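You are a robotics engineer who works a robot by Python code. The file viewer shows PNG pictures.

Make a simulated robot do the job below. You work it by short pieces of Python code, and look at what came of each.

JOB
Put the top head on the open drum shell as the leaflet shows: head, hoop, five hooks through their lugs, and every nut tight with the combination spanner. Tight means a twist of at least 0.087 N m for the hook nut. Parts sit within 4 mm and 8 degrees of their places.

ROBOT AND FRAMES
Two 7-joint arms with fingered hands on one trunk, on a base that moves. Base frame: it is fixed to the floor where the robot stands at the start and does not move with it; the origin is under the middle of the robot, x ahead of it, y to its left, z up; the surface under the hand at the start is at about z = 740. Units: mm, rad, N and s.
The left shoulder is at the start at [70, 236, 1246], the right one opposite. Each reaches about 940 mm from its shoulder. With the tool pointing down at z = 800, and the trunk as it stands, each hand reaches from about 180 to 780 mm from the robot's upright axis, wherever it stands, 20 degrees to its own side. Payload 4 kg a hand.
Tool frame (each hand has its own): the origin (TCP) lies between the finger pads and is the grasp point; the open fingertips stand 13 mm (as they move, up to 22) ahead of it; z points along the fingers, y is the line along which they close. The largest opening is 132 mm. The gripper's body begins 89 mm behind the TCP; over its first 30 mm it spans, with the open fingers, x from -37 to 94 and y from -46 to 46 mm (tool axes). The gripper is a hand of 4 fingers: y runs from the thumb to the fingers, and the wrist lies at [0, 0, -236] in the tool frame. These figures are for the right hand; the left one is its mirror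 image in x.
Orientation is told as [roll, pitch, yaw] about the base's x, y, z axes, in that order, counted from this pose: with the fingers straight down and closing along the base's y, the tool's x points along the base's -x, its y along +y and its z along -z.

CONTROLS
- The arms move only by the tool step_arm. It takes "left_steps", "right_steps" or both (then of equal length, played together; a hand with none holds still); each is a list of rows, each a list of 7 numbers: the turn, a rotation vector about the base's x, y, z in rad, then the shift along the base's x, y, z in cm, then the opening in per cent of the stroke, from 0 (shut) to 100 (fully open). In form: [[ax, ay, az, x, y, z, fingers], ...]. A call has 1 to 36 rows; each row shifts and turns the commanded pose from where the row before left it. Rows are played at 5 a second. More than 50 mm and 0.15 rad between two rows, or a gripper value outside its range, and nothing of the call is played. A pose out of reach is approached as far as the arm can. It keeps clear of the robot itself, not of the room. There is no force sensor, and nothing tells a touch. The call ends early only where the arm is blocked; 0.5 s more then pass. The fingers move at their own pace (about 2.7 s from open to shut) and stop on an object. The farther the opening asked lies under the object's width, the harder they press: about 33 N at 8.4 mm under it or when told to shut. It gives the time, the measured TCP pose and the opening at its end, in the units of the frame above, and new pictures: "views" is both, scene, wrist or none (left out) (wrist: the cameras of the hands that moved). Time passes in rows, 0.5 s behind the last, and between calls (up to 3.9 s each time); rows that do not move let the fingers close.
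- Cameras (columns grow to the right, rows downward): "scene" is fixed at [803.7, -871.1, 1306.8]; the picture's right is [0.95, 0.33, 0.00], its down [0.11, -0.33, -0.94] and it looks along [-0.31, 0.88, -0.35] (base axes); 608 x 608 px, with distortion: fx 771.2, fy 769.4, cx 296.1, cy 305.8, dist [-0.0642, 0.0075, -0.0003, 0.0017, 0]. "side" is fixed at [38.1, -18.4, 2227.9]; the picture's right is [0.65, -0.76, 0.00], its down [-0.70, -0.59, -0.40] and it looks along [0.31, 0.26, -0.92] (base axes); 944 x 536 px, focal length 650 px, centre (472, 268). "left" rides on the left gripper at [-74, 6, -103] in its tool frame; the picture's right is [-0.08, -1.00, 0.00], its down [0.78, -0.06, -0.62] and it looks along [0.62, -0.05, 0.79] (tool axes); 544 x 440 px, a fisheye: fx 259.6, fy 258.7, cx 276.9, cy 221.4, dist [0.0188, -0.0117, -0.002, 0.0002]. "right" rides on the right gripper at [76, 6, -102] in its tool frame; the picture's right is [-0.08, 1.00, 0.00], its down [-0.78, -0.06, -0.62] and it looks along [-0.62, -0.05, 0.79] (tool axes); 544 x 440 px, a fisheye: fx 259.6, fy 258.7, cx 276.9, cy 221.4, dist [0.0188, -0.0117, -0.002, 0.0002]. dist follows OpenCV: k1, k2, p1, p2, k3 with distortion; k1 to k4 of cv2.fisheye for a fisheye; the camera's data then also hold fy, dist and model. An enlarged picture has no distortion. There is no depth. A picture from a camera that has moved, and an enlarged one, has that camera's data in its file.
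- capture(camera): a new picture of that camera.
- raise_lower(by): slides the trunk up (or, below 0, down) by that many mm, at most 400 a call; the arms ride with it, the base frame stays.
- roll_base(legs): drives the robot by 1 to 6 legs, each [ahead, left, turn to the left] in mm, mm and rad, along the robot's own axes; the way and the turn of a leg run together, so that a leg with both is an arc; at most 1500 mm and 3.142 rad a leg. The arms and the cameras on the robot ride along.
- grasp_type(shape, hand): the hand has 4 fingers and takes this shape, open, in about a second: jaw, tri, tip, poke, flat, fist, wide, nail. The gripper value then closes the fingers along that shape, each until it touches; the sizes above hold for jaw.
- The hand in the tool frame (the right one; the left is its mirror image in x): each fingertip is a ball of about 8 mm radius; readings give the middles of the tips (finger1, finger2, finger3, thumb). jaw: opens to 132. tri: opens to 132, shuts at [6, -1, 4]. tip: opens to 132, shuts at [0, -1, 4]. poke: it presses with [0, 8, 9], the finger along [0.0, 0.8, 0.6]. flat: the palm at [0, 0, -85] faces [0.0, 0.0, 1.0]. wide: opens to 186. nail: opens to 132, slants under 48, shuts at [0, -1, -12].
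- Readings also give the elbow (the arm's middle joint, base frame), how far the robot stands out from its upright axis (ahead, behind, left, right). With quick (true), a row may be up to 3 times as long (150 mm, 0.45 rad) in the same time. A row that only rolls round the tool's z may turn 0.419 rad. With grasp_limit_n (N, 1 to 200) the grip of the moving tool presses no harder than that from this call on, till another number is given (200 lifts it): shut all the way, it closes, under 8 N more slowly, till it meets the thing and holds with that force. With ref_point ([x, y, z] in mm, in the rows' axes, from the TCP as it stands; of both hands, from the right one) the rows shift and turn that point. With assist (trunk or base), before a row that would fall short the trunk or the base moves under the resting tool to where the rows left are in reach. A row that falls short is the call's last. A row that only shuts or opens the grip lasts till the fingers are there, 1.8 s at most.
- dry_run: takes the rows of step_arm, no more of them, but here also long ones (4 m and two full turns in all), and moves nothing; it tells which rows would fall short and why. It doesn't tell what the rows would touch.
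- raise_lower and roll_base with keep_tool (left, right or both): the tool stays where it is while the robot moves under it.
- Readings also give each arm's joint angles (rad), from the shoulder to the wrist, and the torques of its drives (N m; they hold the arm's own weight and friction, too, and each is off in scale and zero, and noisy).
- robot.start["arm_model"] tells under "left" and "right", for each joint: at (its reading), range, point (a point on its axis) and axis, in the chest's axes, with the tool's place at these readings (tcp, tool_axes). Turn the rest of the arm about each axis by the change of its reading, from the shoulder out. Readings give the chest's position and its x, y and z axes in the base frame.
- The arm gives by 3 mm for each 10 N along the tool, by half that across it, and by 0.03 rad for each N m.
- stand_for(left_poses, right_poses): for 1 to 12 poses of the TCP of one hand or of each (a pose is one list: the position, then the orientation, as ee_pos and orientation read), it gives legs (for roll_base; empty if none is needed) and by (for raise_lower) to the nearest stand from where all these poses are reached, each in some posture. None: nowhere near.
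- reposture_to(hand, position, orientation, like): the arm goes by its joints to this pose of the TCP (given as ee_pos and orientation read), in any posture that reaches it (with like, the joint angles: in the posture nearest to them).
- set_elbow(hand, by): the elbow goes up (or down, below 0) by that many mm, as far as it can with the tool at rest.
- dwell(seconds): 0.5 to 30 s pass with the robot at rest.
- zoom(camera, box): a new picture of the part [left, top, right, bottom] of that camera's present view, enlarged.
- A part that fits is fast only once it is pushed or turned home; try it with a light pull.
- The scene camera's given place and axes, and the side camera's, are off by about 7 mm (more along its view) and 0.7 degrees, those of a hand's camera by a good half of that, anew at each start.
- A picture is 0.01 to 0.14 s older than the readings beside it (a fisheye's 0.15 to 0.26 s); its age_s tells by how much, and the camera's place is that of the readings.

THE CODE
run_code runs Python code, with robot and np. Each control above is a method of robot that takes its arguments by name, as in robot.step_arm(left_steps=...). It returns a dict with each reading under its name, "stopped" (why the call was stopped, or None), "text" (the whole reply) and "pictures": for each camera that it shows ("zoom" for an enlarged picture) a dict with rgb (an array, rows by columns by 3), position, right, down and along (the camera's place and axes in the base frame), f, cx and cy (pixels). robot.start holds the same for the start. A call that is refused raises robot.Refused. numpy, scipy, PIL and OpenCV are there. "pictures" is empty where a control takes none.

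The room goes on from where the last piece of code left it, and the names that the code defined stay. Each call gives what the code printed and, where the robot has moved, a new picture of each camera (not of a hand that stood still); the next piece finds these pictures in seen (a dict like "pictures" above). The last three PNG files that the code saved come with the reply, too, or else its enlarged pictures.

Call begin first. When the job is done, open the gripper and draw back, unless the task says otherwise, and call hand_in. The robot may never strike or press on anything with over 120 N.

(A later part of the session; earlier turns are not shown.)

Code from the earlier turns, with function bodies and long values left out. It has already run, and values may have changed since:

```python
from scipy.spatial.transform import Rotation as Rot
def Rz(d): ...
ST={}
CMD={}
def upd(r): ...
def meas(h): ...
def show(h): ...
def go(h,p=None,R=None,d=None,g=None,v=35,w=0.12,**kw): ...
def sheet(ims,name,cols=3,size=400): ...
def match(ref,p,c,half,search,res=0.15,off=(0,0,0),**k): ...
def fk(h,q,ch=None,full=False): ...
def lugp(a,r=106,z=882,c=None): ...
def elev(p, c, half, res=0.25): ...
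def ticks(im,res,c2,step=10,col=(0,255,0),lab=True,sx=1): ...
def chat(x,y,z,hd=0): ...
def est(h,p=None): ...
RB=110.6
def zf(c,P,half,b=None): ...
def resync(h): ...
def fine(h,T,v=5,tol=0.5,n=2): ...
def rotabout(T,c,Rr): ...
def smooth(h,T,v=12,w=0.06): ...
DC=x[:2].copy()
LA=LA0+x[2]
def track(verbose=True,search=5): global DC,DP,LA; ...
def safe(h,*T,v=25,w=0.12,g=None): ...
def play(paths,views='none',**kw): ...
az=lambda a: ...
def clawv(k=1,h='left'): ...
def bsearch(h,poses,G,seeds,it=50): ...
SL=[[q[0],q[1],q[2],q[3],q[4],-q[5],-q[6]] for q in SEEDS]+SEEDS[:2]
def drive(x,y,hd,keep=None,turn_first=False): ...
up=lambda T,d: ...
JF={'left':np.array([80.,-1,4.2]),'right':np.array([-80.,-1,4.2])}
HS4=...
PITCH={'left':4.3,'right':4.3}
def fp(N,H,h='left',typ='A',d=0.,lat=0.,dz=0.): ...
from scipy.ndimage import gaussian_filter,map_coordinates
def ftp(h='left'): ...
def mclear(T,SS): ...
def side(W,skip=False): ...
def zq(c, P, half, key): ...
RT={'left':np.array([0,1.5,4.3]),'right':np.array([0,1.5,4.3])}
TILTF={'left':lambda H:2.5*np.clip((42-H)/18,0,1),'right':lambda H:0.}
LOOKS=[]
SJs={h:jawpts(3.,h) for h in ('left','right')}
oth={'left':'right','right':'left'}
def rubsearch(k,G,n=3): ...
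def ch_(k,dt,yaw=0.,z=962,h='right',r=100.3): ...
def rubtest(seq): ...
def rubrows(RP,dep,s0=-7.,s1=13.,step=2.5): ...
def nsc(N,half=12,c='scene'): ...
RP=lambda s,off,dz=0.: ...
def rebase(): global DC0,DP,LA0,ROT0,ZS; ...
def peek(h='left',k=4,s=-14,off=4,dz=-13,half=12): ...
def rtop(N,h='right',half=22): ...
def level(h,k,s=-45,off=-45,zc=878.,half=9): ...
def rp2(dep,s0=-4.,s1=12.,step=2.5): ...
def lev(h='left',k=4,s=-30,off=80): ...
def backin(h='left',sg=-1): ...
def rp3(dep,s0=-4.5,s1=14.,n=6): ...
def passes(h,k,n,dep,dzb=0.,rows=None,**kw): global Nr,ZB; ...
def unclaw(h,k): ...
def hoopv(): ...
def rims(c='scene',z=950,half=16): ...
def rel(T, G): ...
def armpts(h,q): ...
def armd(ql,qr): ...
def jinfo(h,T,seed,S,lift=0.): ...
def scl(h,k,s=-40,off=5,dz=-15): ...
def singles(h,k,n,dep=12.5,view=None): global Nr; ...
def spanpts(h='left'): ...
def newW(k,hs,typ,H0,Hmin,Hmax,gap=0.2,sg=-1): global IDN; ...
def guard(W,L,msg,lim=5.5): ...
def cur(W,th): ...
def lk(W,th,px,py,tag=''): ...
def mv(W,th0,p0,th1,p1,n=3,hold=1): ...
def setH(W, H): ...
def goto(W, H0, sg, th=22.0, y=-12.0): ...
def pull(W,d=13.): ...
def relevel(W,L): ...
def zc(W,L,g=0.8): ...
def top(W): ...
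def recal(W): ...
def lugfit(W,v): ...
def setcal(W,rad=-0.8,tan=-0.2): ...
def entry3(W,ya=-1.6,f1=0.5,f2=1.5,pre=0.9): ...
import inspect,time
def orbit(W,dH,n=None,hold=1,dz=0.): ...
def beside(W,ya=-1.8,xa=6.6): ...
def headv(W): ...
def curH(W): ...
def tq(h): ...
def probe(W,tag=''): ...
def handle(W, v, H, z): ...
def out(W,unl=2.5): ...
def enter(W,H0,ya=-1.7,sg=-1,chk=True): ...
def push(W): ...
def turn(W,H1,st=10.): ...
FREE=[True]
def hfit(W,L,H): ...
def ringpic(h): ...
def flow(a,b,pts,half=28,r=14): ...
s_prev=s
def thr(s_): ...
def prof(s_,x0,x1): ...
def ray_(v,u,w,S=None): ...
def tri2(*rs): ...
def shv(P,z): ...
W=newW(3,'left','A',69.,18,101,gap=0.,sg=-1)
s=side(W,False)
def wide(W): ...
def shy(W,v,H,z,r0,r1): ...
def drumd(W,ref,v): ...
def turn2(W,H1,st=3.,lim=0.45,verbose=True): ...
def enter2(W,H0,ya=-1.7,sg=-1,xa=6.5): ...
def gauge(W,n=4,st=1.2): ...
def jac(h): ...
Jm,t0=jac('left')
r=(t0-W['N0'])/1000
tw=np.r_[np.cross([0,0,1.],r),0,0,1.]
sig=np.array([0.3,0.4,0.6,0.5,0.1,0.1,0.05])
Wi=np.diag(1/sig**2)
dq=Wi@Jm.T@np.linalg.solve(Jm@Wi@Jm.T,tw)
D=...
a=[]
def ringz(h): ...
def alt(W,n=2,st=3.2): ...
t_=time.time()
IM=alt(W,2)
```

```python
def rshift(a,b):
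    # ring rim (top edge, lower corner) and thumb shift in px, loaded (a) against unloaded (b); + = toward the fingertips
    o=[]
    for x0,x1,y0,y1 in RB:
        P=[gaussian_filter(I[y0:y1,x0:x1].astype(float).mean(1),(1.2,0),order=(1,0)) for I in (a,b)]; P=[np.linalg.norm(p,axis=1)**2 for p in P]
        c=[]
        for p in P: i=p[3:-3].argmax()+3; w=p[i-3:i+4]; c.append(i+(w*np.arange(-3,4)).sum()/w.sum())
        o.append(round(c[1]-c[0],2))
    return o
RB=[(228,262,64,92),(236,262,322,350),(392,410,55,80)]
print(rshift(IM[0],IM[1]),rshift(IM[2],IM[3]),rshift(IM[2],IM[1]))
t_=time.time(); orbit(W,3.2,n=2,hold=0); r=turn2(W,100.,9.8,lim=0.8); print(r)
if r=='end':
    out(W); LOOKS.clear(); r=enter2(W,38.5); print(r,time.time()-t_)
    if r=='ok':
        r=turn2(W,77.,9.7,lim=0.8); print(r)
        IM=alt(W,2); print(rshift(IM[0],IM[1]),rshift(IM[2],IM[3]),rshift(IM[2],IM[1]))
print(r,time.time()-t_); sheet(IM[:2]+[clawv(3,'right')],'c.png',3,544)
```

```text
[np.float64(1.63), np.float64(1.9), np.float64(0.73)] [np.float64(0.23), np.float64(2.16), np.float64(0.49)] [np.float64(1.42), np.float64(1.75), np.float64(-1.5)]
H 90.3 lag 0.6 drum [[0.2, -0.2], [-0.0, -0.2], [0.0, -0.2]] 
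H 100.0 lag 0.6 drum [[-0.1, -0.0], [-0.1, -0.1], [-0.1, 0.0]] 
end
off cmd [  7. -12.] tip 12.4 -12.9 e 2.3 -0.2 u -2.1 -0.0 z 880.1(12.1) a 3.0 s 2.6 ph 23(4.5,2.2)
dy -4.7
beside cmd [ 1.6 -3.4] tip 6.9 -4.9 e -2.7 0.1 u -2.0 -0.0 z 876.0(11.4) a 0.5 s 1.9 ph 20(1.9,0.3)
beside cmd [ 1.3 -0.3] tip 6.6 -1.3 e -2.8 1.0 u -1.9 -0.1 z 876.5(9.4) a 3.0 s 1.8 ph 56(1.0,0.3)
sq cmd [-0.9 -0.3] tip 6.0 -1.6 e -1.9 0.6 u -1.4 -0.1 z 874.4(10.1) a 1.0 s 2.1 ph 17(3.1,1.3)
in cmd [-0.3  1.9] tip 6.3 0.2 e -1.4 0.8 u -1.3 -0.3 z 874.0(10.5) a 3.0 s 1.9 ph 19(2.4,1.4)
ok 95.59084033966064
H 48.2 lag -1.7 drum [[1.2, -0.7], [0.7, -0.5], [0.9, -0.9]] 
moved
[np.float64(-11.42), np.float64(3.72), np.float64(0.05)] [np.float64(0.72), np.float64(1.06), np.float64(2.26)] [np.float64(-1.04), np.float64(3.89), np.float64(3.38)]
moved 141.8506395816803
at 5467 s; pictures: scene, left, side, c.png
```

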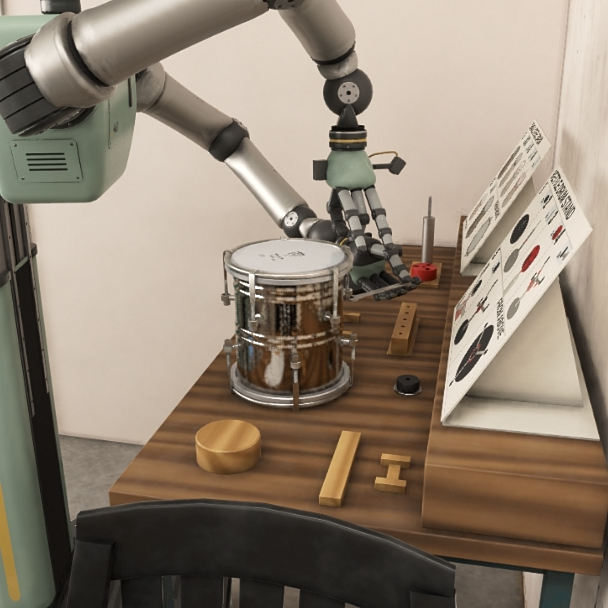

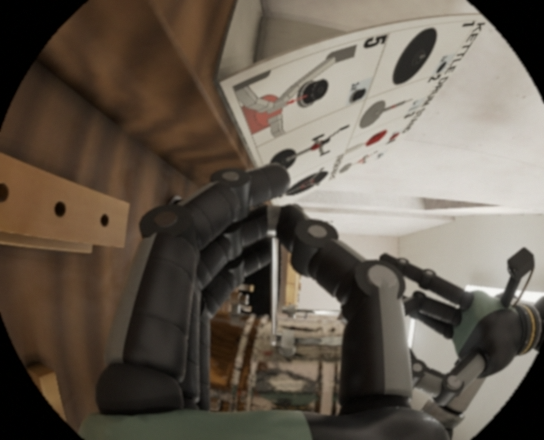

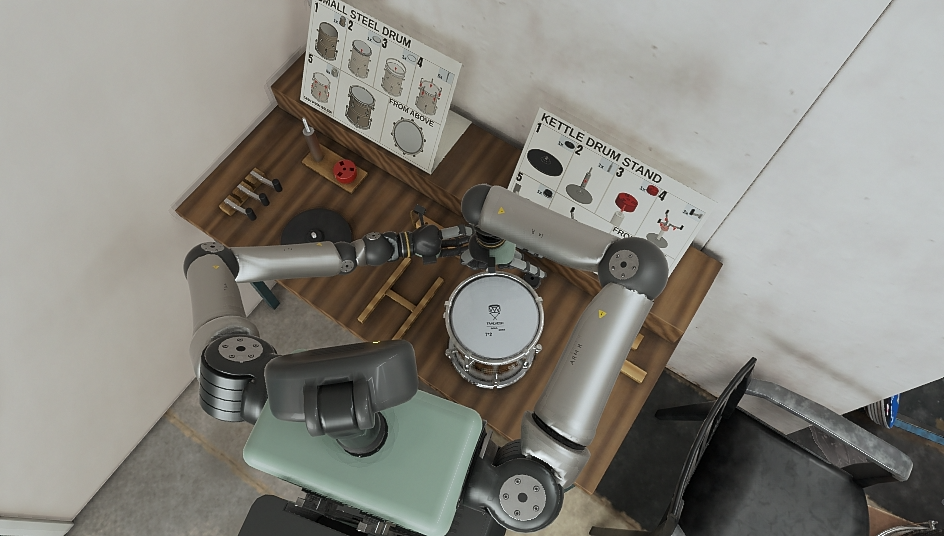

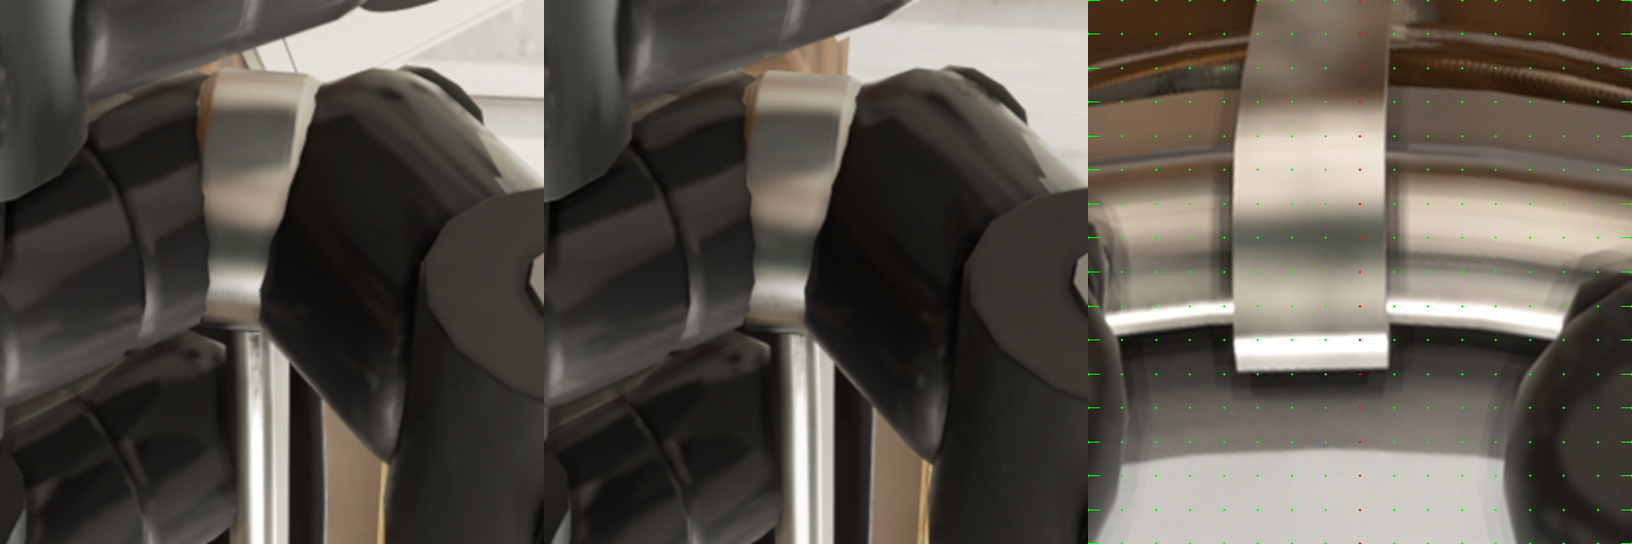

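```python
ftp(); L=probe(W); ph0=L['s']['nf']['caz']; print(ph0); track()
orbit(W,3.,n=2,hold=0); r=turn2(W,curH(W)+7.5,2.5,lim=2.5); L=probe(W); print(L['s']['nf']['caz']); track()
sheet(LOOKS[-2]+LOOKS[-1],'c.png',2,560)
```

```text
left w 0.0 fy [ 2.8  6.   6.6 -6.8] fz [4.2 3.4 5.8 3.2] fx [-22.2   0.5  23.   -0.2]
 H 51.4 lag -1.18 yaw -0.06 | a 3.5 tip 6.4 1.1 z 873.9(11.2) s 1.9 ld [ 1.64 -3.01] rel -13(0.1) fz 3.4 3.2 sep 12.8
23.441917050259022
drum [409.183 228.227  -0.573] change [-2.784 -2.032  0.528] res 0.02 [0.91, 0.81, 0.96]
H 56.9 lag -2.0 drum [[0.0, -0.0], [0.0, -0.0], [0.0, -0.0]] 
H 59.4 lag -1.4 drum [[-0.0, 0.0], [-0.0, 0.0], [-0.0, 0.1]] 
H 61.9 lag -1.2 drum [[0.0, -0.0], [-0.0, -0.0], [-0.0, 0.0]] 
 H 61.9 lag -0.86 yaw -0.09 | a 3.0 tip 6.2 1.5 z 873.7(11.7) s 2.0 ld [ 1.64 -2.99] rel -20(0.6) fz 3.4 2.9 sep 12.0
27.645337208143943
drum [409.157 228.197  -0.555] change [-0.026 -0.03   0.018] res 0.04 [0.91, 0.83, 0.95]
at 5472 s; pictures: scene, left, side, c.png
```

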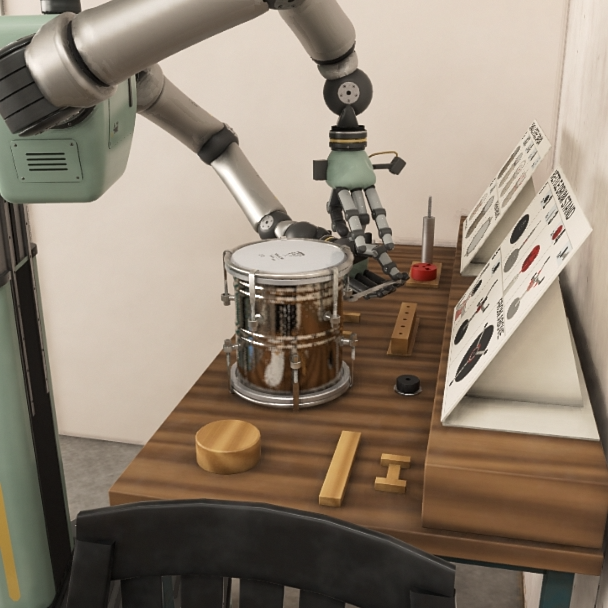

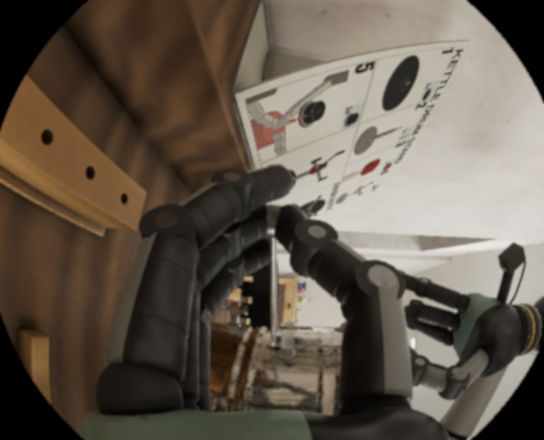

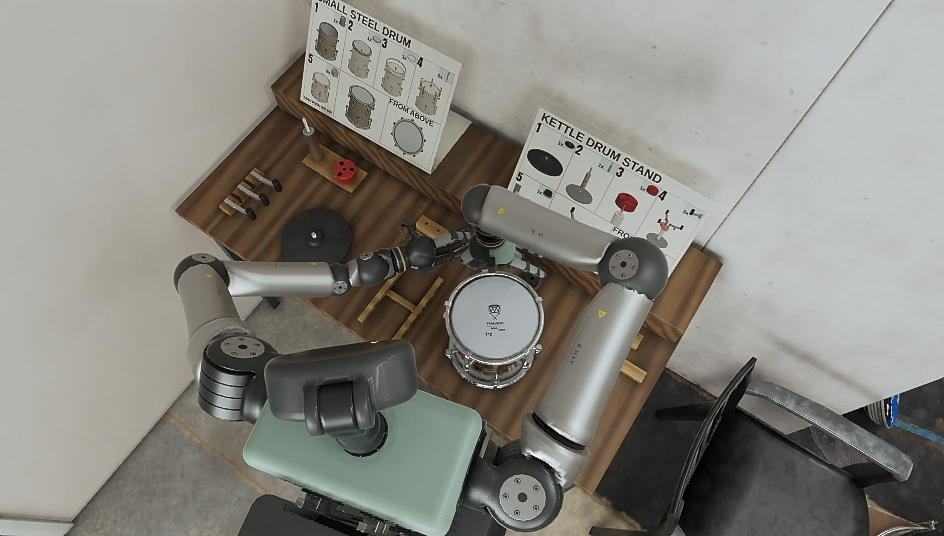

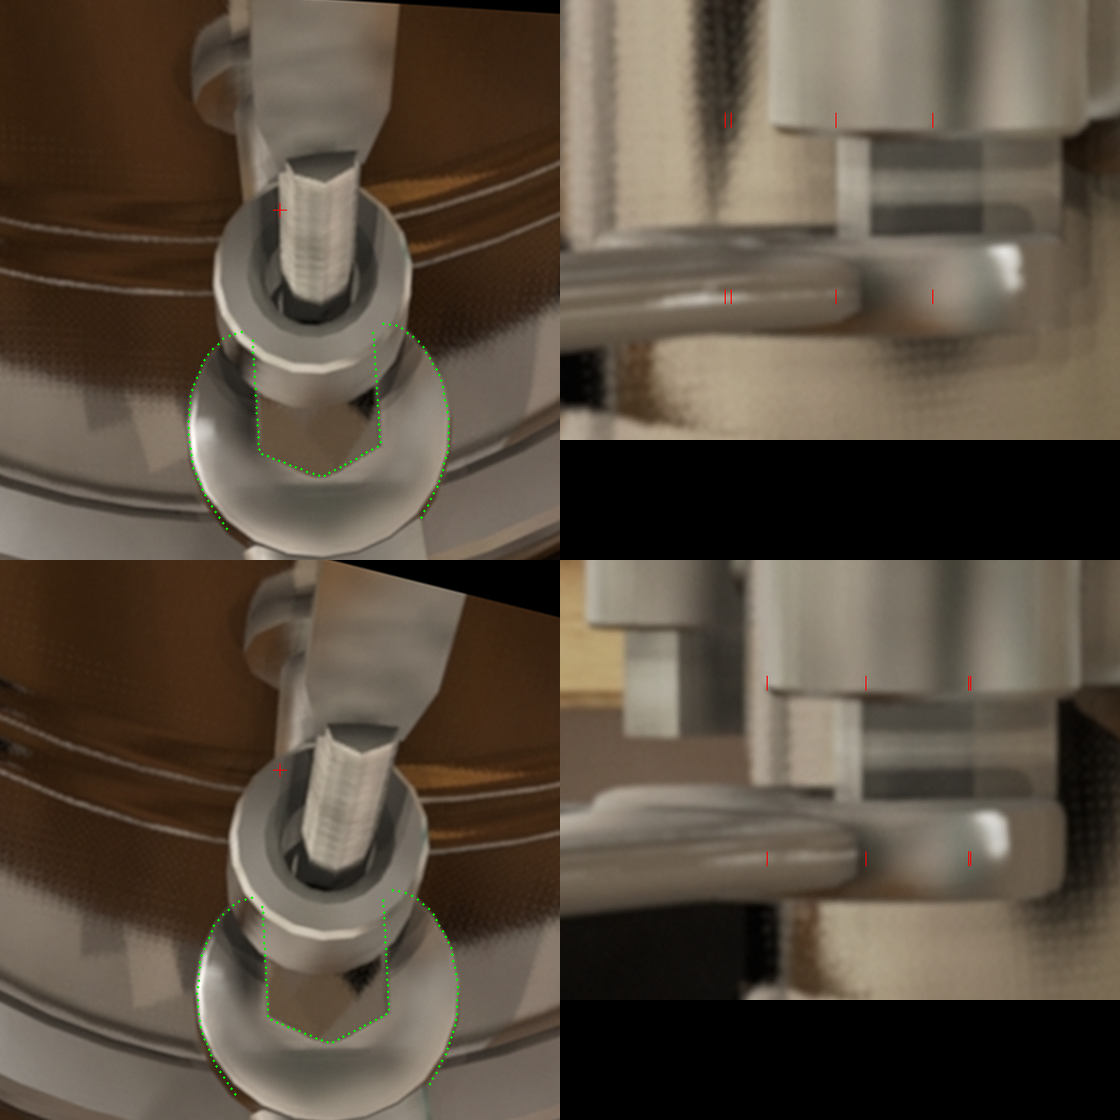

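```python
r=turn2(W,100.,13.,lim=0.8); print(r); out(W,3.); FREE[0]=2; s3=side(W,False); ftp(); print(s3['k']['yj'],s3['k']['s'],s3['nf']['caz'])
def axial(v,k,dc=None):
    c=lugp(LA[k],105.8,886.); im=elev(v,c,19,0.025); I=im.astype(float); n=I.shape[0]; X=(np.arange(n)-(n-1)/2)*0.025; Z=886-(np.arange(n)-(n-1)/2)*0.025
    m=(Z>892)&(Z<902); amp=np.abs(((I[m].mean(-1)-I[m].mean(-1).mean(0))*np.exp(2j*np.pi*Z[m])[:,None]).sum(0)); cs=np.convolve(amp,np.ones(20)/20,'same'); on=X[cs>0.3*cs.max()]; xc=(on.min()+on.max())/2; o=[]
    for x0,x1 in ((-3,-2.2),(2.2,3)):
        p=I[:,(X>xc+x0)&(X<xc+x1)].mean((1,2)); o.append((np.angle(np.sum((p[m]-p[m].mean())*np.exp(2j*np.pi*Z[m])))/2/np.pi)%1)
    def edge(x0,x1,z0,z1):
        p=I[:,(X>xc+x0)&(X<xc+x1)].mean(1); g=np.linalg.norm(gaussian_filter(p,(5,0),order=(1,0)),axis=1); mm=(Z>z0)&(Z<z1); return Z[mm][g[mm].argmax()]
    top_=edge(-6.8,-4,888,892); bot=edge(-4.5,4.5,869.5,873.5)
    return dict(xc=round(xc,2),left=round((o[0]-top_)%1,2),right=round((o[1]-top_)%1,2),top=round(top_,2),nut=round(top_-bot,2),cam=v['position'].round(0)),im
ims=[]
for s_ in (s_prev,s,s3):
    d,im=axial(s_['v'],3); print(d); ims.append(ticks(elev(s_['v'],lugp(LA[3],105.8,d['top']-4),17,0.05),0.05,-4,1))
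sheet(ims,'c.png',3,640)
```

```text
H 74.9 lag -0.9 drum [[-0.1, 0.1], [-0.2, 0.1], [-0.2, 0.1]] 
H 87.9 lag -1.1 drum [[-2.2, -2.0], [-1.9, -2.6], [-1.8, -1.3]] 
moved
left w 0.0 fy [ 3.6  6.   6.6 -6.8] fz [4.2 3.4 5.8 2.9] fx [-23.    0.5  23.    0.8]
-6.339093852486126 5.6247187429268255 54.04654017026901
{'xc': np.float64(-4.45), 'left': np.float64(0.07), 'right': np.float64(0.14), 'top': np.float64(889.35), 'nut': np.float64(17.98), 'cam': array([364., 510., 884.])}
{'xc': np.float64(-1.03), 'left': np.float64(0.38), 'right': np.float64(0.52), 'top': np.float64(888.98), 'nut': np.float64(18.35), 'cam': array([568., 533., 889.])}
{'xc': np.float64(1.55), 'left': np.float64(0.72), 'right': np.float64(0.04), 'top': np.float64(888.58), 'nut': np.float64(17.65), 'cam': array([406., 531., 889.])}
at 5478 s; pictures: scene, left, side, c.png
```

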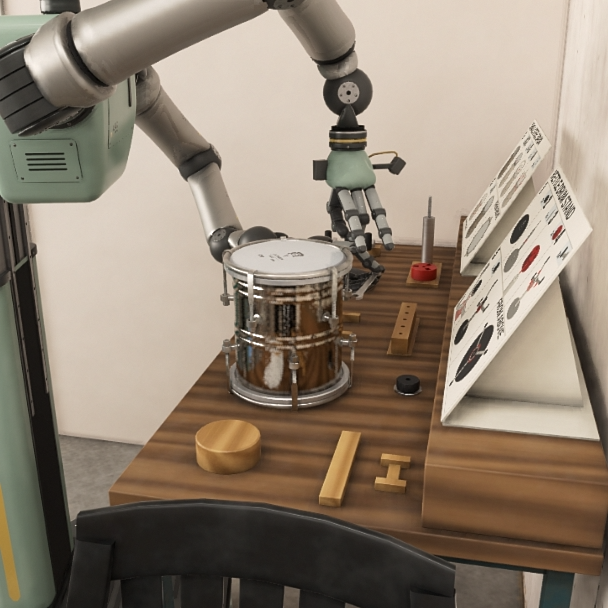

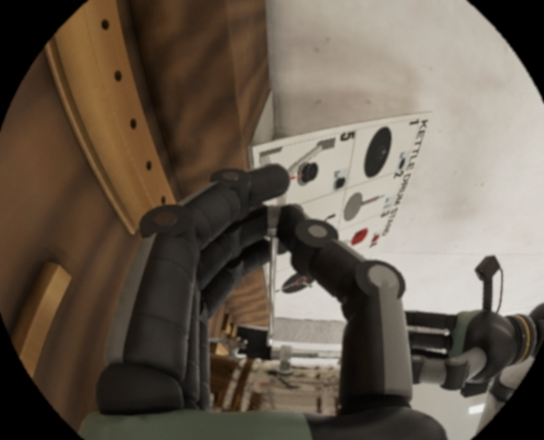

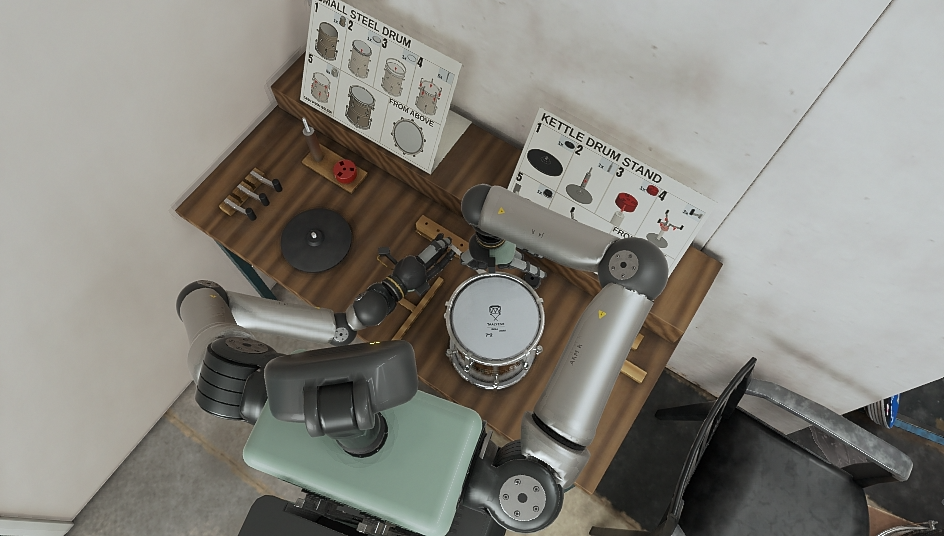

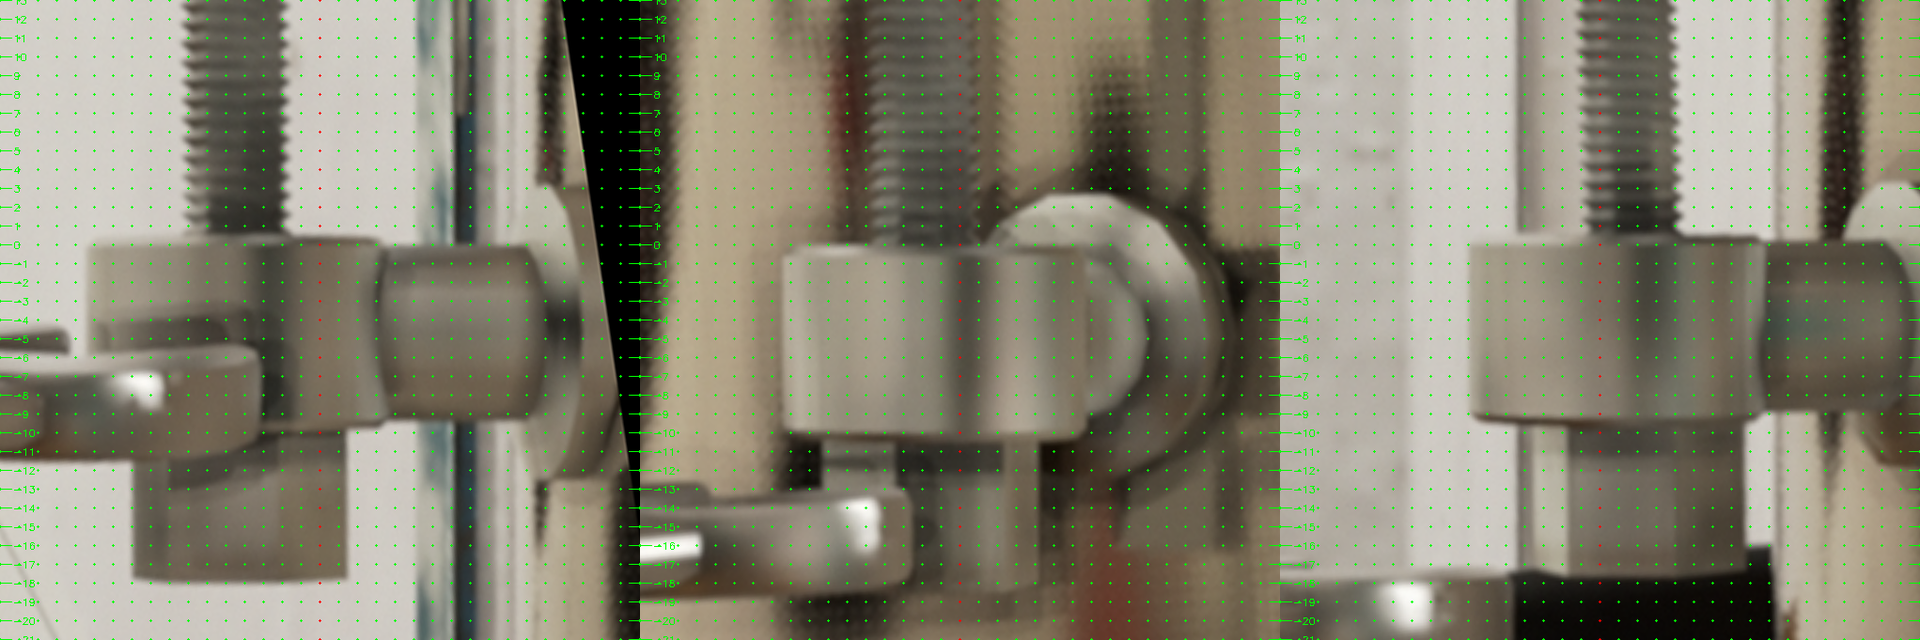

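```python
track()
```

```text
drum [408.623 226.085  -1.087] change [-0.534 -2.111 -0.532] res 0.04 [0.88, 0.78, 0.94]
at 5478 s; pictures: 11652_zoom.png
```

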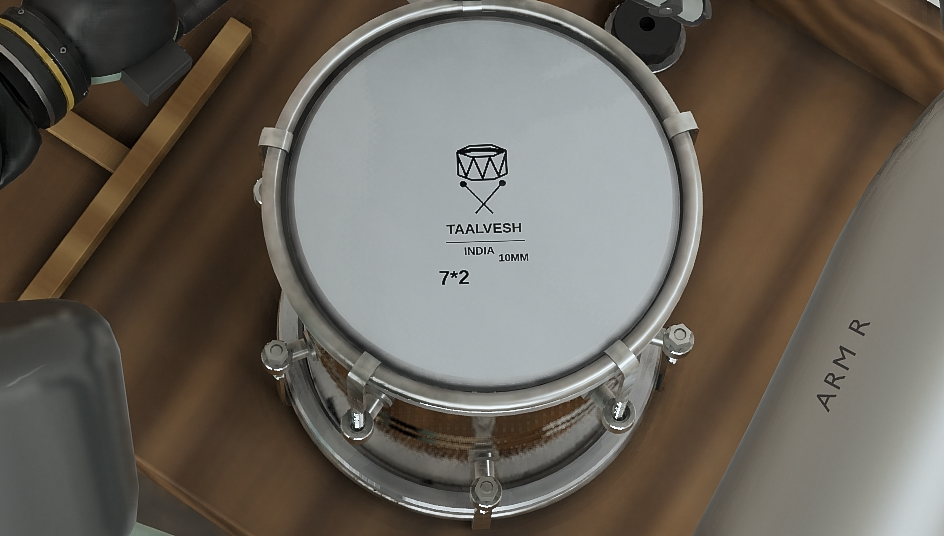

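```python
JSAVE=(JF['left'].copy(),RT['left'].copy()); JF['right']=np.array([-123.3,-9.,3.]); RT['right']=np.array([0,0.9,4.3]); PITCH['right']=6.
TILTF['left']=lambda H:0.; TILTF['right']=lambda H:0.
def s2(k,h,typ,Hs,G,span=80,n=2):
    N=lugp(LA[k],105.8,875); seeds=np.array(HS4); o=oth[h]
    if h=='left': seeds[:,5:]*=-1
    G=np.array(G,float); MC,QC=bsearch(o,[ch_(k,0,0,z=972,h=o)],G,SL+[[1.8,0.3,-2,1.8,-1.1,0,2.5],[1.8,0.3,-2,1.8,-1.1,0,-2.5]],30); g=MC>0.08; G,MC,QC=G[g],MC[g],QC[g]; res=[]
    for H in Hs:
        poses=[fp(N,H+d,h,typ,d=6) for d in np.linspace(0,span,4)]; cl=min(mclear(T,[SJs[h]]) for T in poses)
        if cl[0]<4: print(k,h,H,'clear',cl); continue
        M,Q=bsearch(h,poses,G,seeds,30)
        for i in np.where(M>0)[0]:
            for q in Q[i][[0,1,3]]:
                P=fk(h,q,chat(*G[i]),True)[2]
                if min(np.hypot(*(P[j,:2]-G[i][:2])) for j in(4,5,6))<270: M[i]=-0.01
        S_=np.minimum(M,MC*2)
        for i in np.argsort(-S_)[:n]:
            if S_[i]>0.05: print(k,h,typ,H,G[i],'m',round(M[i],2),round(MC[i],2),cl,Q[i][0].round(1),Q[i][-1].round(1),QC[i][0].round(1)); res.append((H,G[i],Q[i],QC[i][0]))
    return res
import itertools
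t_=time.time()
R4=s2(4,'left','A',(25,40,55),[(x,y,z,a) for x in(-200,-100,3,50) for y in(100,164,260) for z in(1241,) for a in(0,20,40,60)]); print(time.time()-t_)
Gr=[(x,y,z,a) for x in(-270,-140,0) for y in(120,260,400,540) for z in(1150,1280) for a in(-80,-55,-30,-5,20)]
R0_=s2(0,'right','B',(165,195),Gr); print(time.time()-t_)
R1=s2(1,'right','B',(225,250,268),Gr); print(time.time()-t_)
R2=s2(2,'right','B',(275,290),Gr); print(time.time()-t_)
```

```text
4 left A 25 [   3.  100. 1241.   40.] m 0.16 0.35 (41.3, 'low3', 18) [ 1.2  0.3 -2.   1.   0.3  1.  -2. ] [ 0.4  0.8 -1.7  2.1  1.1 -0.3 -2.8] [ 2.2  0.3 -2.2  2.2 -1.   0.3 -2.6]
4 left A 25 [-200.  164. 1241.   20.] m 0.14 0.25 (41.3, 'low3', 18) [ 1.1  0.1 -1.6  0.3  0.   1.2 -2.1] [ 0.5  0.5 -1.5  1.8  1.2 -0.5 -2.9] [ 1.9  0.2 -2.   1.4 -1.2  0.4  2.8]
0.9365344047546387
2.231727123260498
1 right B 250 [   0.  400. 1150.  -55.] m 0.38 0.34 (50.7, 'puck', 25) [ 1.   0.6 -1.9  2.1  1.  -0.6 -2.6] [ 1.3  0.  -1.8  0.7  0.1  1.2 -2. ] [ 2.4  0.5 -2.2  2.1 -1.1  0.5 -2.5]
1 right B 250 [   0.  400. 1280.  -30.] m 0.26 0.35 (50.7, 'puck', 25) [ 0.1  0.8 -1.4  2.   1.1 -0.2 -2.7] [ 1.   0.6 -1.6  1.  -0.   1.1 -2.3] [ 2.1 -0.  -2.2  1.7 -0.9  0.3 -2.6]
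1 right B 268 [-140.  260. 1280.   -5.] m 0.33 0.14 (42.2, 'low1', 18) [ 0.2  0.8 -1.3  1.9  1.1 -0.3 -2.7] [ 1.   0.5 -1.6  0.7  0.   1.2 -2.2] [ 1.8 -0.1 -1.9  1.3 -1.3  0.3  2.9]
1 right B 268 [   0.  400. 1150.  -30.] m 0.27 0.38 (42.2, 'low1', 18) [ 0.9  1.2 -1.9  2.2  0.9 -0.3 -2.4] [ 1.3  0.5 -1.8  1.   0.   1.3 -2.1] [ 2.4 -0.  -2.1  1.8 -0.9  0.6 -2.6]
3.6307852268218994
2 right 275 clear (0.2, 'leaflet', 92)
2 right 290 clear (-12.9, 'leaflet', 91)
4.068901777267456
at 5478 s; pictures: none, as the robot has not moved
```

```python
t_=time.time()
Gr2=[(x,y,z,a) for x in(-200,-80,0,60) for y in(100,180,280,400) for z in(1130,1250,1350) for a in(-60,-40,-20,0,20,40)]
R2=s2(2,'right','B',(268,276),Gr2,span=74,n=3); print(time.time()-t_)
G0=[(x,y,z,a) for x in(-280,-200,-100) for y in(100,220,340,460,580) for z in(1100,1220,1340) for a in(-100,-80,-60,-40,-20,0,20,40,60,80)]
a_=s2(0,'right','B',(190,210),G0,span=66); print('--',time.time()-t_); b_=s2(0,'left','A',(96,115),G0,span=66); print('--',time.time()-t_)
c_=s2(0,'left','B',(130,150,170),G0,span=80); print('--'); d_=s2(0,'right','A',(120,145,165),G0,span=80); print(time.time()-t_)
```

```text
2 right 268 clear (2.8, 'lug1', 87)
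2 right B 276 [  60.  400. 1250.  -20.] m 0.56 0.31 (12.7, 'leaflet', 92) [ 0.5  1.1 -1.5  2.   0.8 -0.1 -2.4] [ 1.1  0.4 -1.8  0.7 -0.   1.4 -2.2] [ 2.  -0.1 -2.1  1.6 -1.1  0.5 -1.7]
2 right B 276 [   0.  280. 1250.  -20.] m 0.4 0.4 (12.7, 'leaflet', 92) [ 0.5  0.7 -1.6  1.9  0.9 -0.3 -2.6] [ 1.1  0.1 -1.7  0.4  0.   1.3 -2.2] [ 2.1  0.2 -2.2  1.8 -1.1  0.4 -1.8]
2 right B 276 [   0.  400. 1130.  -20.] m 0.39 0.29 (12.7, 'leaflet', 92) [ 1.1  1.1 -1.9  2.1  0.7 -0.4 -2.2] [ 1.3  0.4 -1.8  0.7  0.1  1.4 -1.9] [ 2.3 -0.1 -2.2  1.4 -1.1  0.8 -1.9]
1.956514596939087
0 right B 210 [-280.  580. 1100.  -60.] m 0.15 0.15 (42.2, 'low0', 18) [ 1.3 -0.2 -1.7  1.4 -1.  -1.7 -0.6] [ 1.4 -0.  -2.   0.9  0.3  0.2 -1.6] [ 2.3  0.6 -2.4  1.4 -1.3  0.7  1.8]
0 right B 210 [-280.  580. 1340.  -40.] m 0.12 0.36 (42.2, 'low0', 18) [ 0.4 -0.2 -1.1  0.7  1.3 -0.3 -2.7] [ 0.8  0.1 -1.4  0.5  0.3  0.5 -2.2] [ 1.7  0.1 -2.2  0.8 -1.1  0.5  1.7]
-- 5.571280479431152
-- 9.335036277770996
0 left B 130 [-200.  580. 1100.  -20.] m 0.46 0.26 (15.7, 'lug4', 89) [ 1.2  0.4 -1.8  1.2  0.3  1.3  1.3] [ 0.7  0.1 -1.6  1.7  0.9 -0.5  0.3] [ 2.3  0.3 -2.3  1.4 -1.2  0.8  0.5]
0 left B 130 [-280.  460. 1100.  -20.] m 0.45 0.21 (15.7, 'lug4', 89) [ 1.2  0.6 -1.8  1.1  0.4  1.6  1.4] [ 0.8  0.5 -1.7  1.9  0.8 -0.4  0.5] [ 2.2 -0.1 -2.4  1.  -1.2  1.   0.6]
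0 left B 150 [-280.  340. 1100.    0.] m 0.54 0.31 (47.9, 'H', 86) [ 1.3  0.5 -1.9  1.3  0.3  1.3  1.2] [ 0.7  0.2 -1.6  1.8  0.9 -0.4  0.3] [ 2.3  0.3 -2.3  1.4 -1.2  0.8  1. ]
0 left B 150 [-280.  460. 1220.  -20.] m 0.46 0.33 (47.9, 'H', 86) [ 1.   0.6 -1.9  1.2  0.5  1.1  1.2] [ 0.4  0.1 -1.4  1.4  1.  -0.2  0.3] [ 2.  -0.  -2.2  1.1 -1.1  0.7  0.7]
0 left B 170 [-280.  100. 1100.   20.] m 0.5 0.33 (56.2, 'H', 86) [ 1.3  0.6 -1.9  1.3  0.3  1.3  1.3] [ 0.7  0.3 -1.6  1.9  0.9 -0.4  0.3] [ 2.3  0.2 -2.2  1.4 -1.1  0.8  1.4]
0 left B 170 [-280.  100. 1100.   40.] m 0.4 0.17 (56.2, 'H', 86) [ 1.2  0.  -1.8  0.9  0.3  1.6  1.3] [ 0.8  0.  -1.7  1.7  0.6 -0.4  0.5] [ 2.5  0.7 -2.3  1.8 -1.3  0.6  1.5]
--
0 right A 120 [-280.  340. 1100.  -20.] m 0.38 0.34 (71.9, 'low4', 16) [ 0.6  0.5 -1.5  2.   0.6 -0.3  0.5] [ 1.3  0.5 -1.8  1.1 -0.2  1.6  0.9] [ 2.3  0.2 -2.2  1.4 -1.1  0.8  1.6]
0 right A 120 [-100.  460. 1220.  -20.] m 0.27 0.36 (71.9, 'low4', 16) [ 0.3  0.9 -1.6  2.1  0.7  0.3  0.4] [ 1.3  0.7 -2.3  1.3 -0.4  1.7  0.3] [ 2.  -0.  -1.9  1.6 -1.1  0.4  2.2]
0 right A 145 [-280.  100. 1220.   20.] m 0.35 0.16 (26.1, 'puck', 86) [ 0.4  0.6 -1.5  1.9  0.8 -0.   0.4] [ 1.1  0.7 -1.9  1.1 -0.1  1.7  0.7] [ 1.9 -0.2 -2.1  1.  -1.2  0.7  1. ]
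0 right A 145 [-280.  100. 1100.    0.] m 0.29 0.32 (26.1, 'puck', 86) [ 0.7  0.4 -1.5  2.   0.5 -0.3  0.5] [ 1.3  0.3 -1.8  1.  -0.2  1.7  0.9] [ 2.3  0.3 -2.2  1.5 -1.1  0.8  1.3]
0 right A 165 [-200.  100. 1100.   20.] m 0.16 0.35 (12.0, 'lug1', 89) [ 0.5  1.  -1.6  2.4  0.6 -0.   0.5] [ 1.5  0.8 -2.1  1.4 -0.3  1.8  0.6] [ 2.3 -0.  -2.   1.4 -1.1  0.8  1.3]
0 right A 165 [-200.  100. 1220.   20.] m 0.13 0.37 (12.0, 'lug1', 89) [ 0.4  0.9 -1.6  2.   0.6  0.2  0.5] [ 1.3  0.6 -2.2  1.  -0.1  1.9  0.6] [ 2.  -0.  -2.   1.5 -1.1  0.5  1.3]
18.826900482177734
at 5478 s; pictures: none, as the robot has not moved
```

```python
JF['left'],RT['left']=JSAVE[0].copy(),JSAVE[1].copy(); JF['left'][1]=-7.; W3=W; t_=time.time()
resync('left'); smooth('left',fp(np.array([455,365,876.]),62),v=20,w=0.1); safe('right',up(CMD['right'],25),v=25)
drive(5,102,40,keep='both'); show('left'); show('right'); track()
safe('right',ch_(3,1,-3,z=1005),rotabout(ch_(3,1,-3,z=1005),np.r_[DC,1005],Rz(36)),ch_(4,1,-3,z=1005),ch_(4,0,-3,z=974),v=35,w=0.14); resync('right')
W=newW(4,'left','A',72.,25,105,gap=0.1,sg=-1); W['zb']=0.; W['H1']=125.; W['low']=0.; W['c'][2]=-7
smooth('left',fp(W['N']+az(48)*32+[0,0,-7],50),v=20,w=0.1); goto(W,72.,-1); im=setcal(W); FREE[0]=2; s=side(W,False); print(s['nf']['caz'],s['nf']['s'],s['nf']['mg'],s['k']['yj']-0.6,s['k']['s'],s['zj'])
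c=lugp(LA[4],105.8,880.); v=zf('left',c,14)
sheet([im,s['nf']['im'],ticks(elev(v,c,12,0.04),0.04,880.,1),clawv(4,'right')],'a.png',2,600); print(time.time()-t_)
```

```text
base None [4.5, 107.7, 0.683] [8.2, 110.6, 1241.1] {}
left pos [510.3 474.7 877.4] ori [-84.454  -3.896  62.281] w 0.0 err [0.009 0.184 0.319] [0. 0. 0.] q [ 0.923  0.63  -1.595  1.44   0.197  0.37  -2.175]
right pos [484.6 295.1 998.2] ori [   2.693   -0.344 -141.005] w 18.6 err [-1.296 -1.193 -0.382] [0. 0. 0.] q [ 2.086  0.534 -2.026  1.943 -1.295  0.337 -1.787]
drum [408.659 226.055  -1.088] change [ 0.036 -0.031 -0.001] res 0.01 [0.9, 0.82, 0.94]
lug [-0.48  0.8   0.  ] 2.17 cal [0.03 0.15 0.  ]
44.326884215667974 4.647080784708578 2.9330561909206594 -6.000000000000027 9.370285034610937 867.5098530538241
43.46505045890808
at 5495 s; pictures: scene, right, left, side, a.png
```

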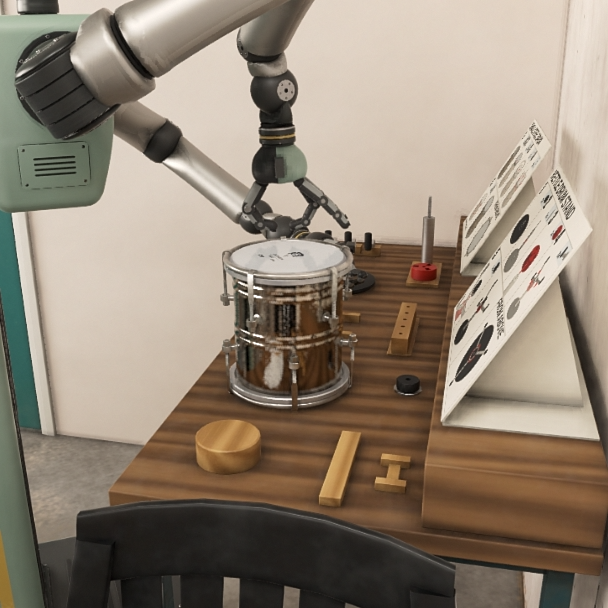

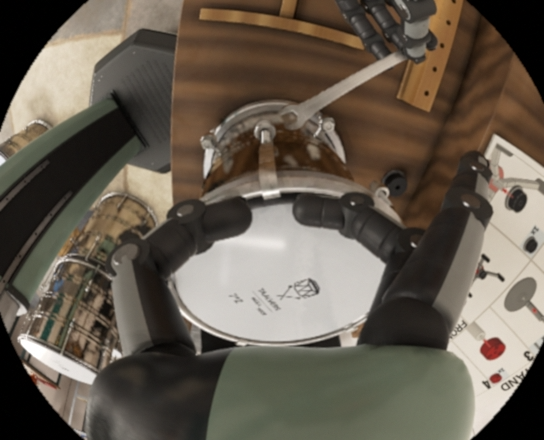

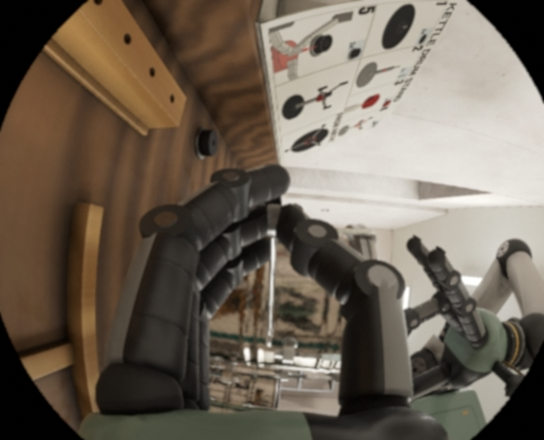

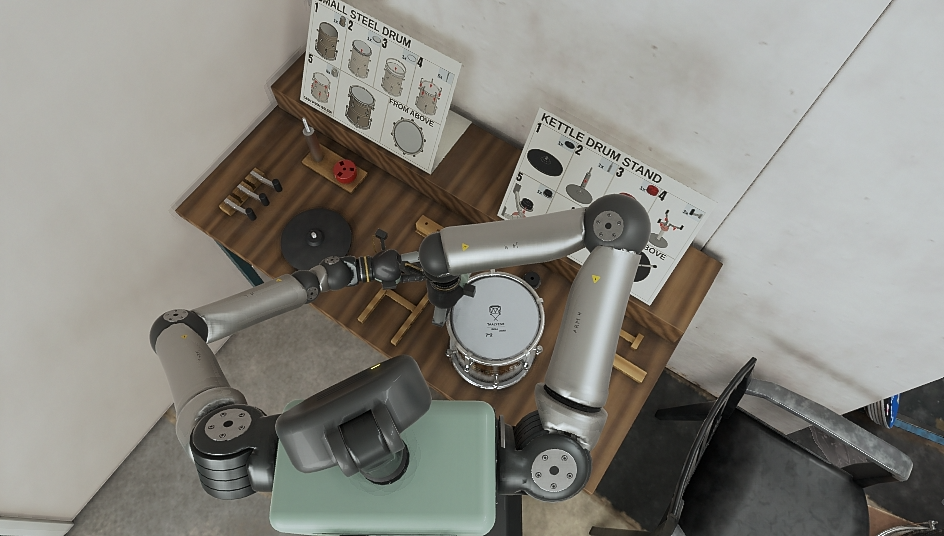

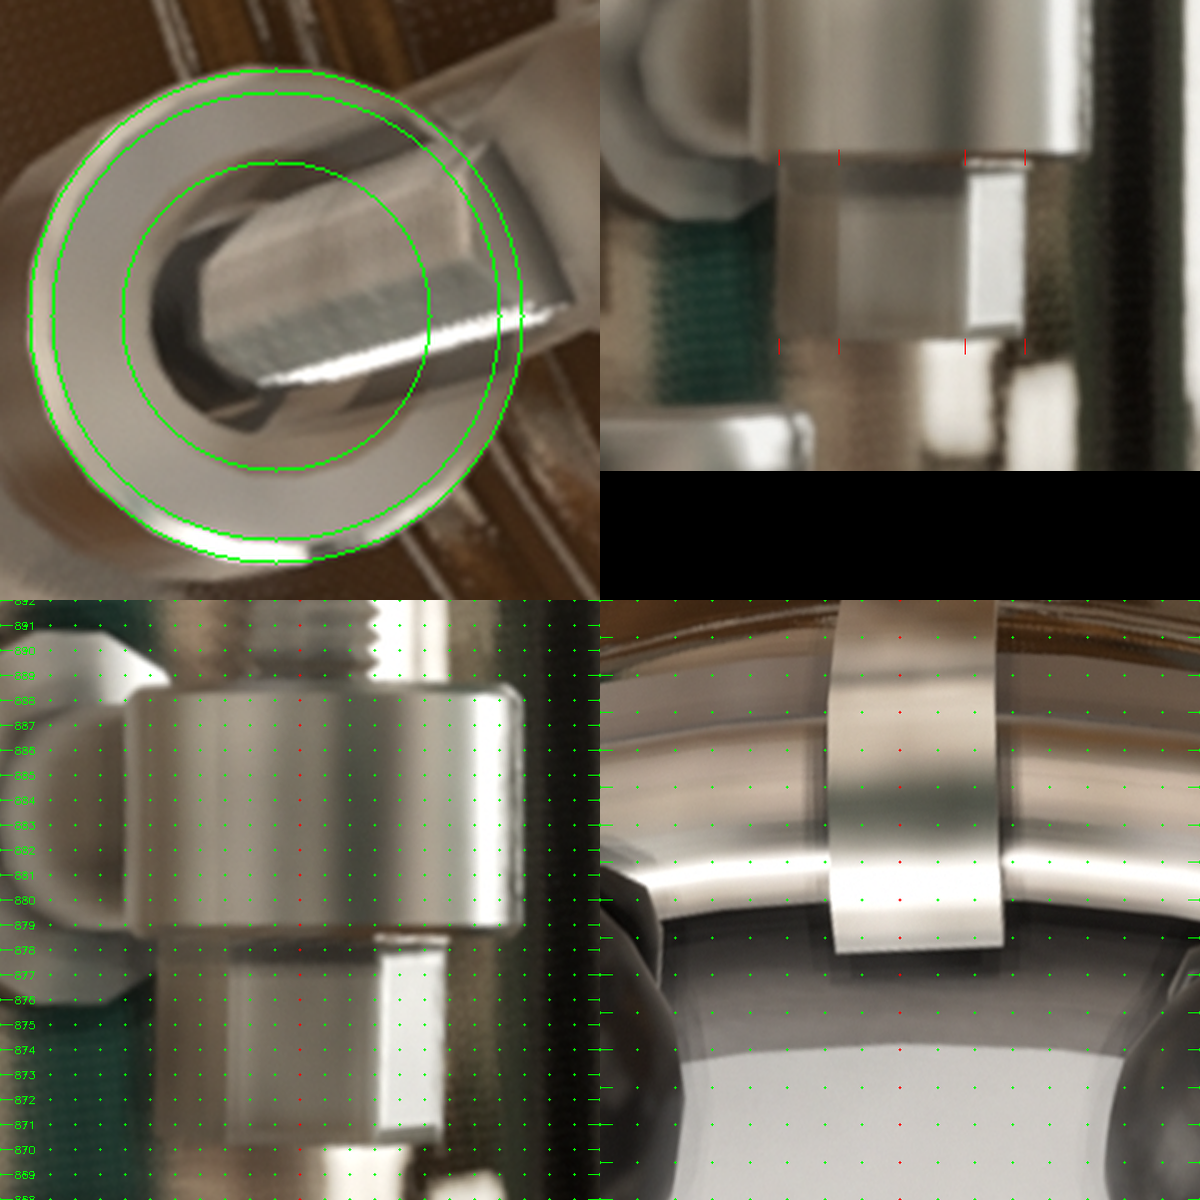

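```python
t_=time.time()
fine('right',ch_(4,0,-3,z=968),v=8,n=1); a=clawv(4,'right'); fine('right',ch_(4,0,-3,z=962.3),v=4,n=2); b=clawv(4,'right')
sheet([a,b],'a.png',2,600); print(time.time()-t_); ftp()
```

```text
25.75641655921936
left w 0.0 fy [ 2.1  3.4  6.1 -2.7] fz [2.8 3.6 5.4 2.5] fx [-23.1   0.3  22.7   0. ]
at 5500 s; pictures: scene, right, side, a.png
```

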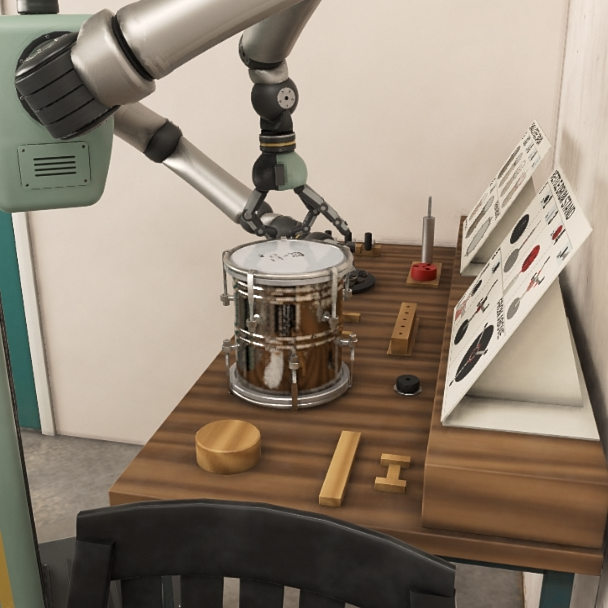

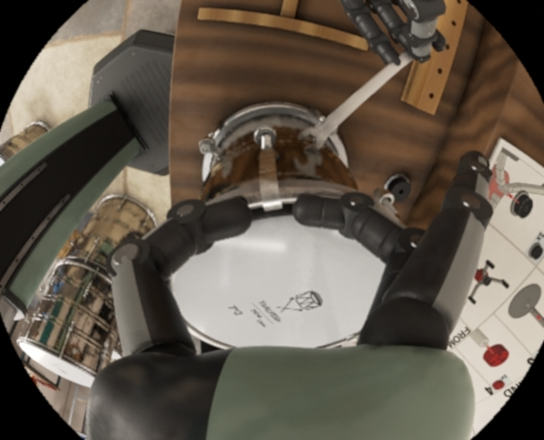

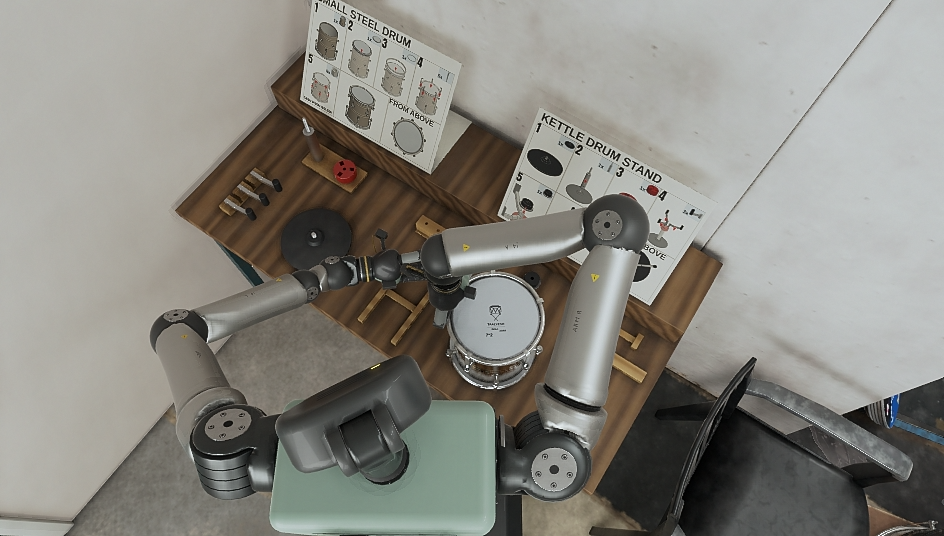

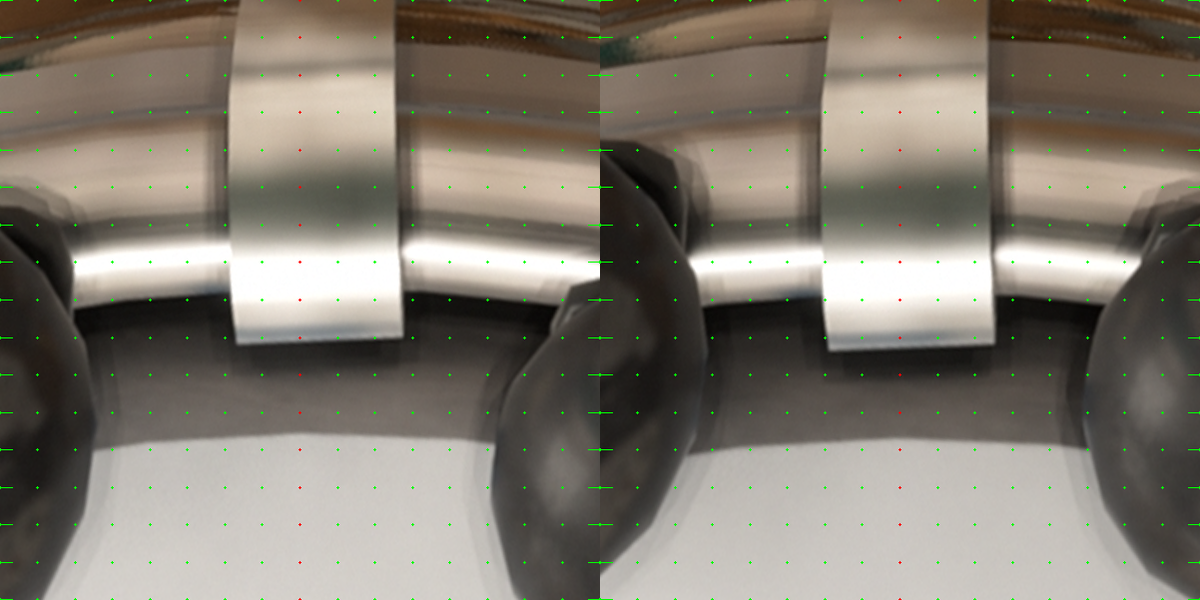

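```python
t_=time.time(); resync('right'); go('right',d=[0,0,14],v=10); resync('left'); smooth('left',(CMD['left'][0]+az(105)*35+[0,0,7],CMD['left'][1]),v=8); ftp()
def jloc(h,zs=None):
    # jaws of a yawed spanner: height from the hand's own camera, place from the other camera
    t,R=est(h); sg=np.sign(JF[h][0]); return zf(oth[h],t+R@[65*sg,0,15],85),zf(h,t+R@[85*sg,0,15],60)
va,vb=jloc('left'); sheet([va['rgb'],vb['rgb']],'a.png',2,700); print(time.time()-t_)
```

```text
left w 0.0 fy [ 2.1  3.4  6.5 -4.5] fz [2.8 3.6 6.5 2.3] fx [-23.1   0.3  22.7   0.6]
14.074338436126709
at 5504 s; pictures: scene, right, left, side, a.png
```

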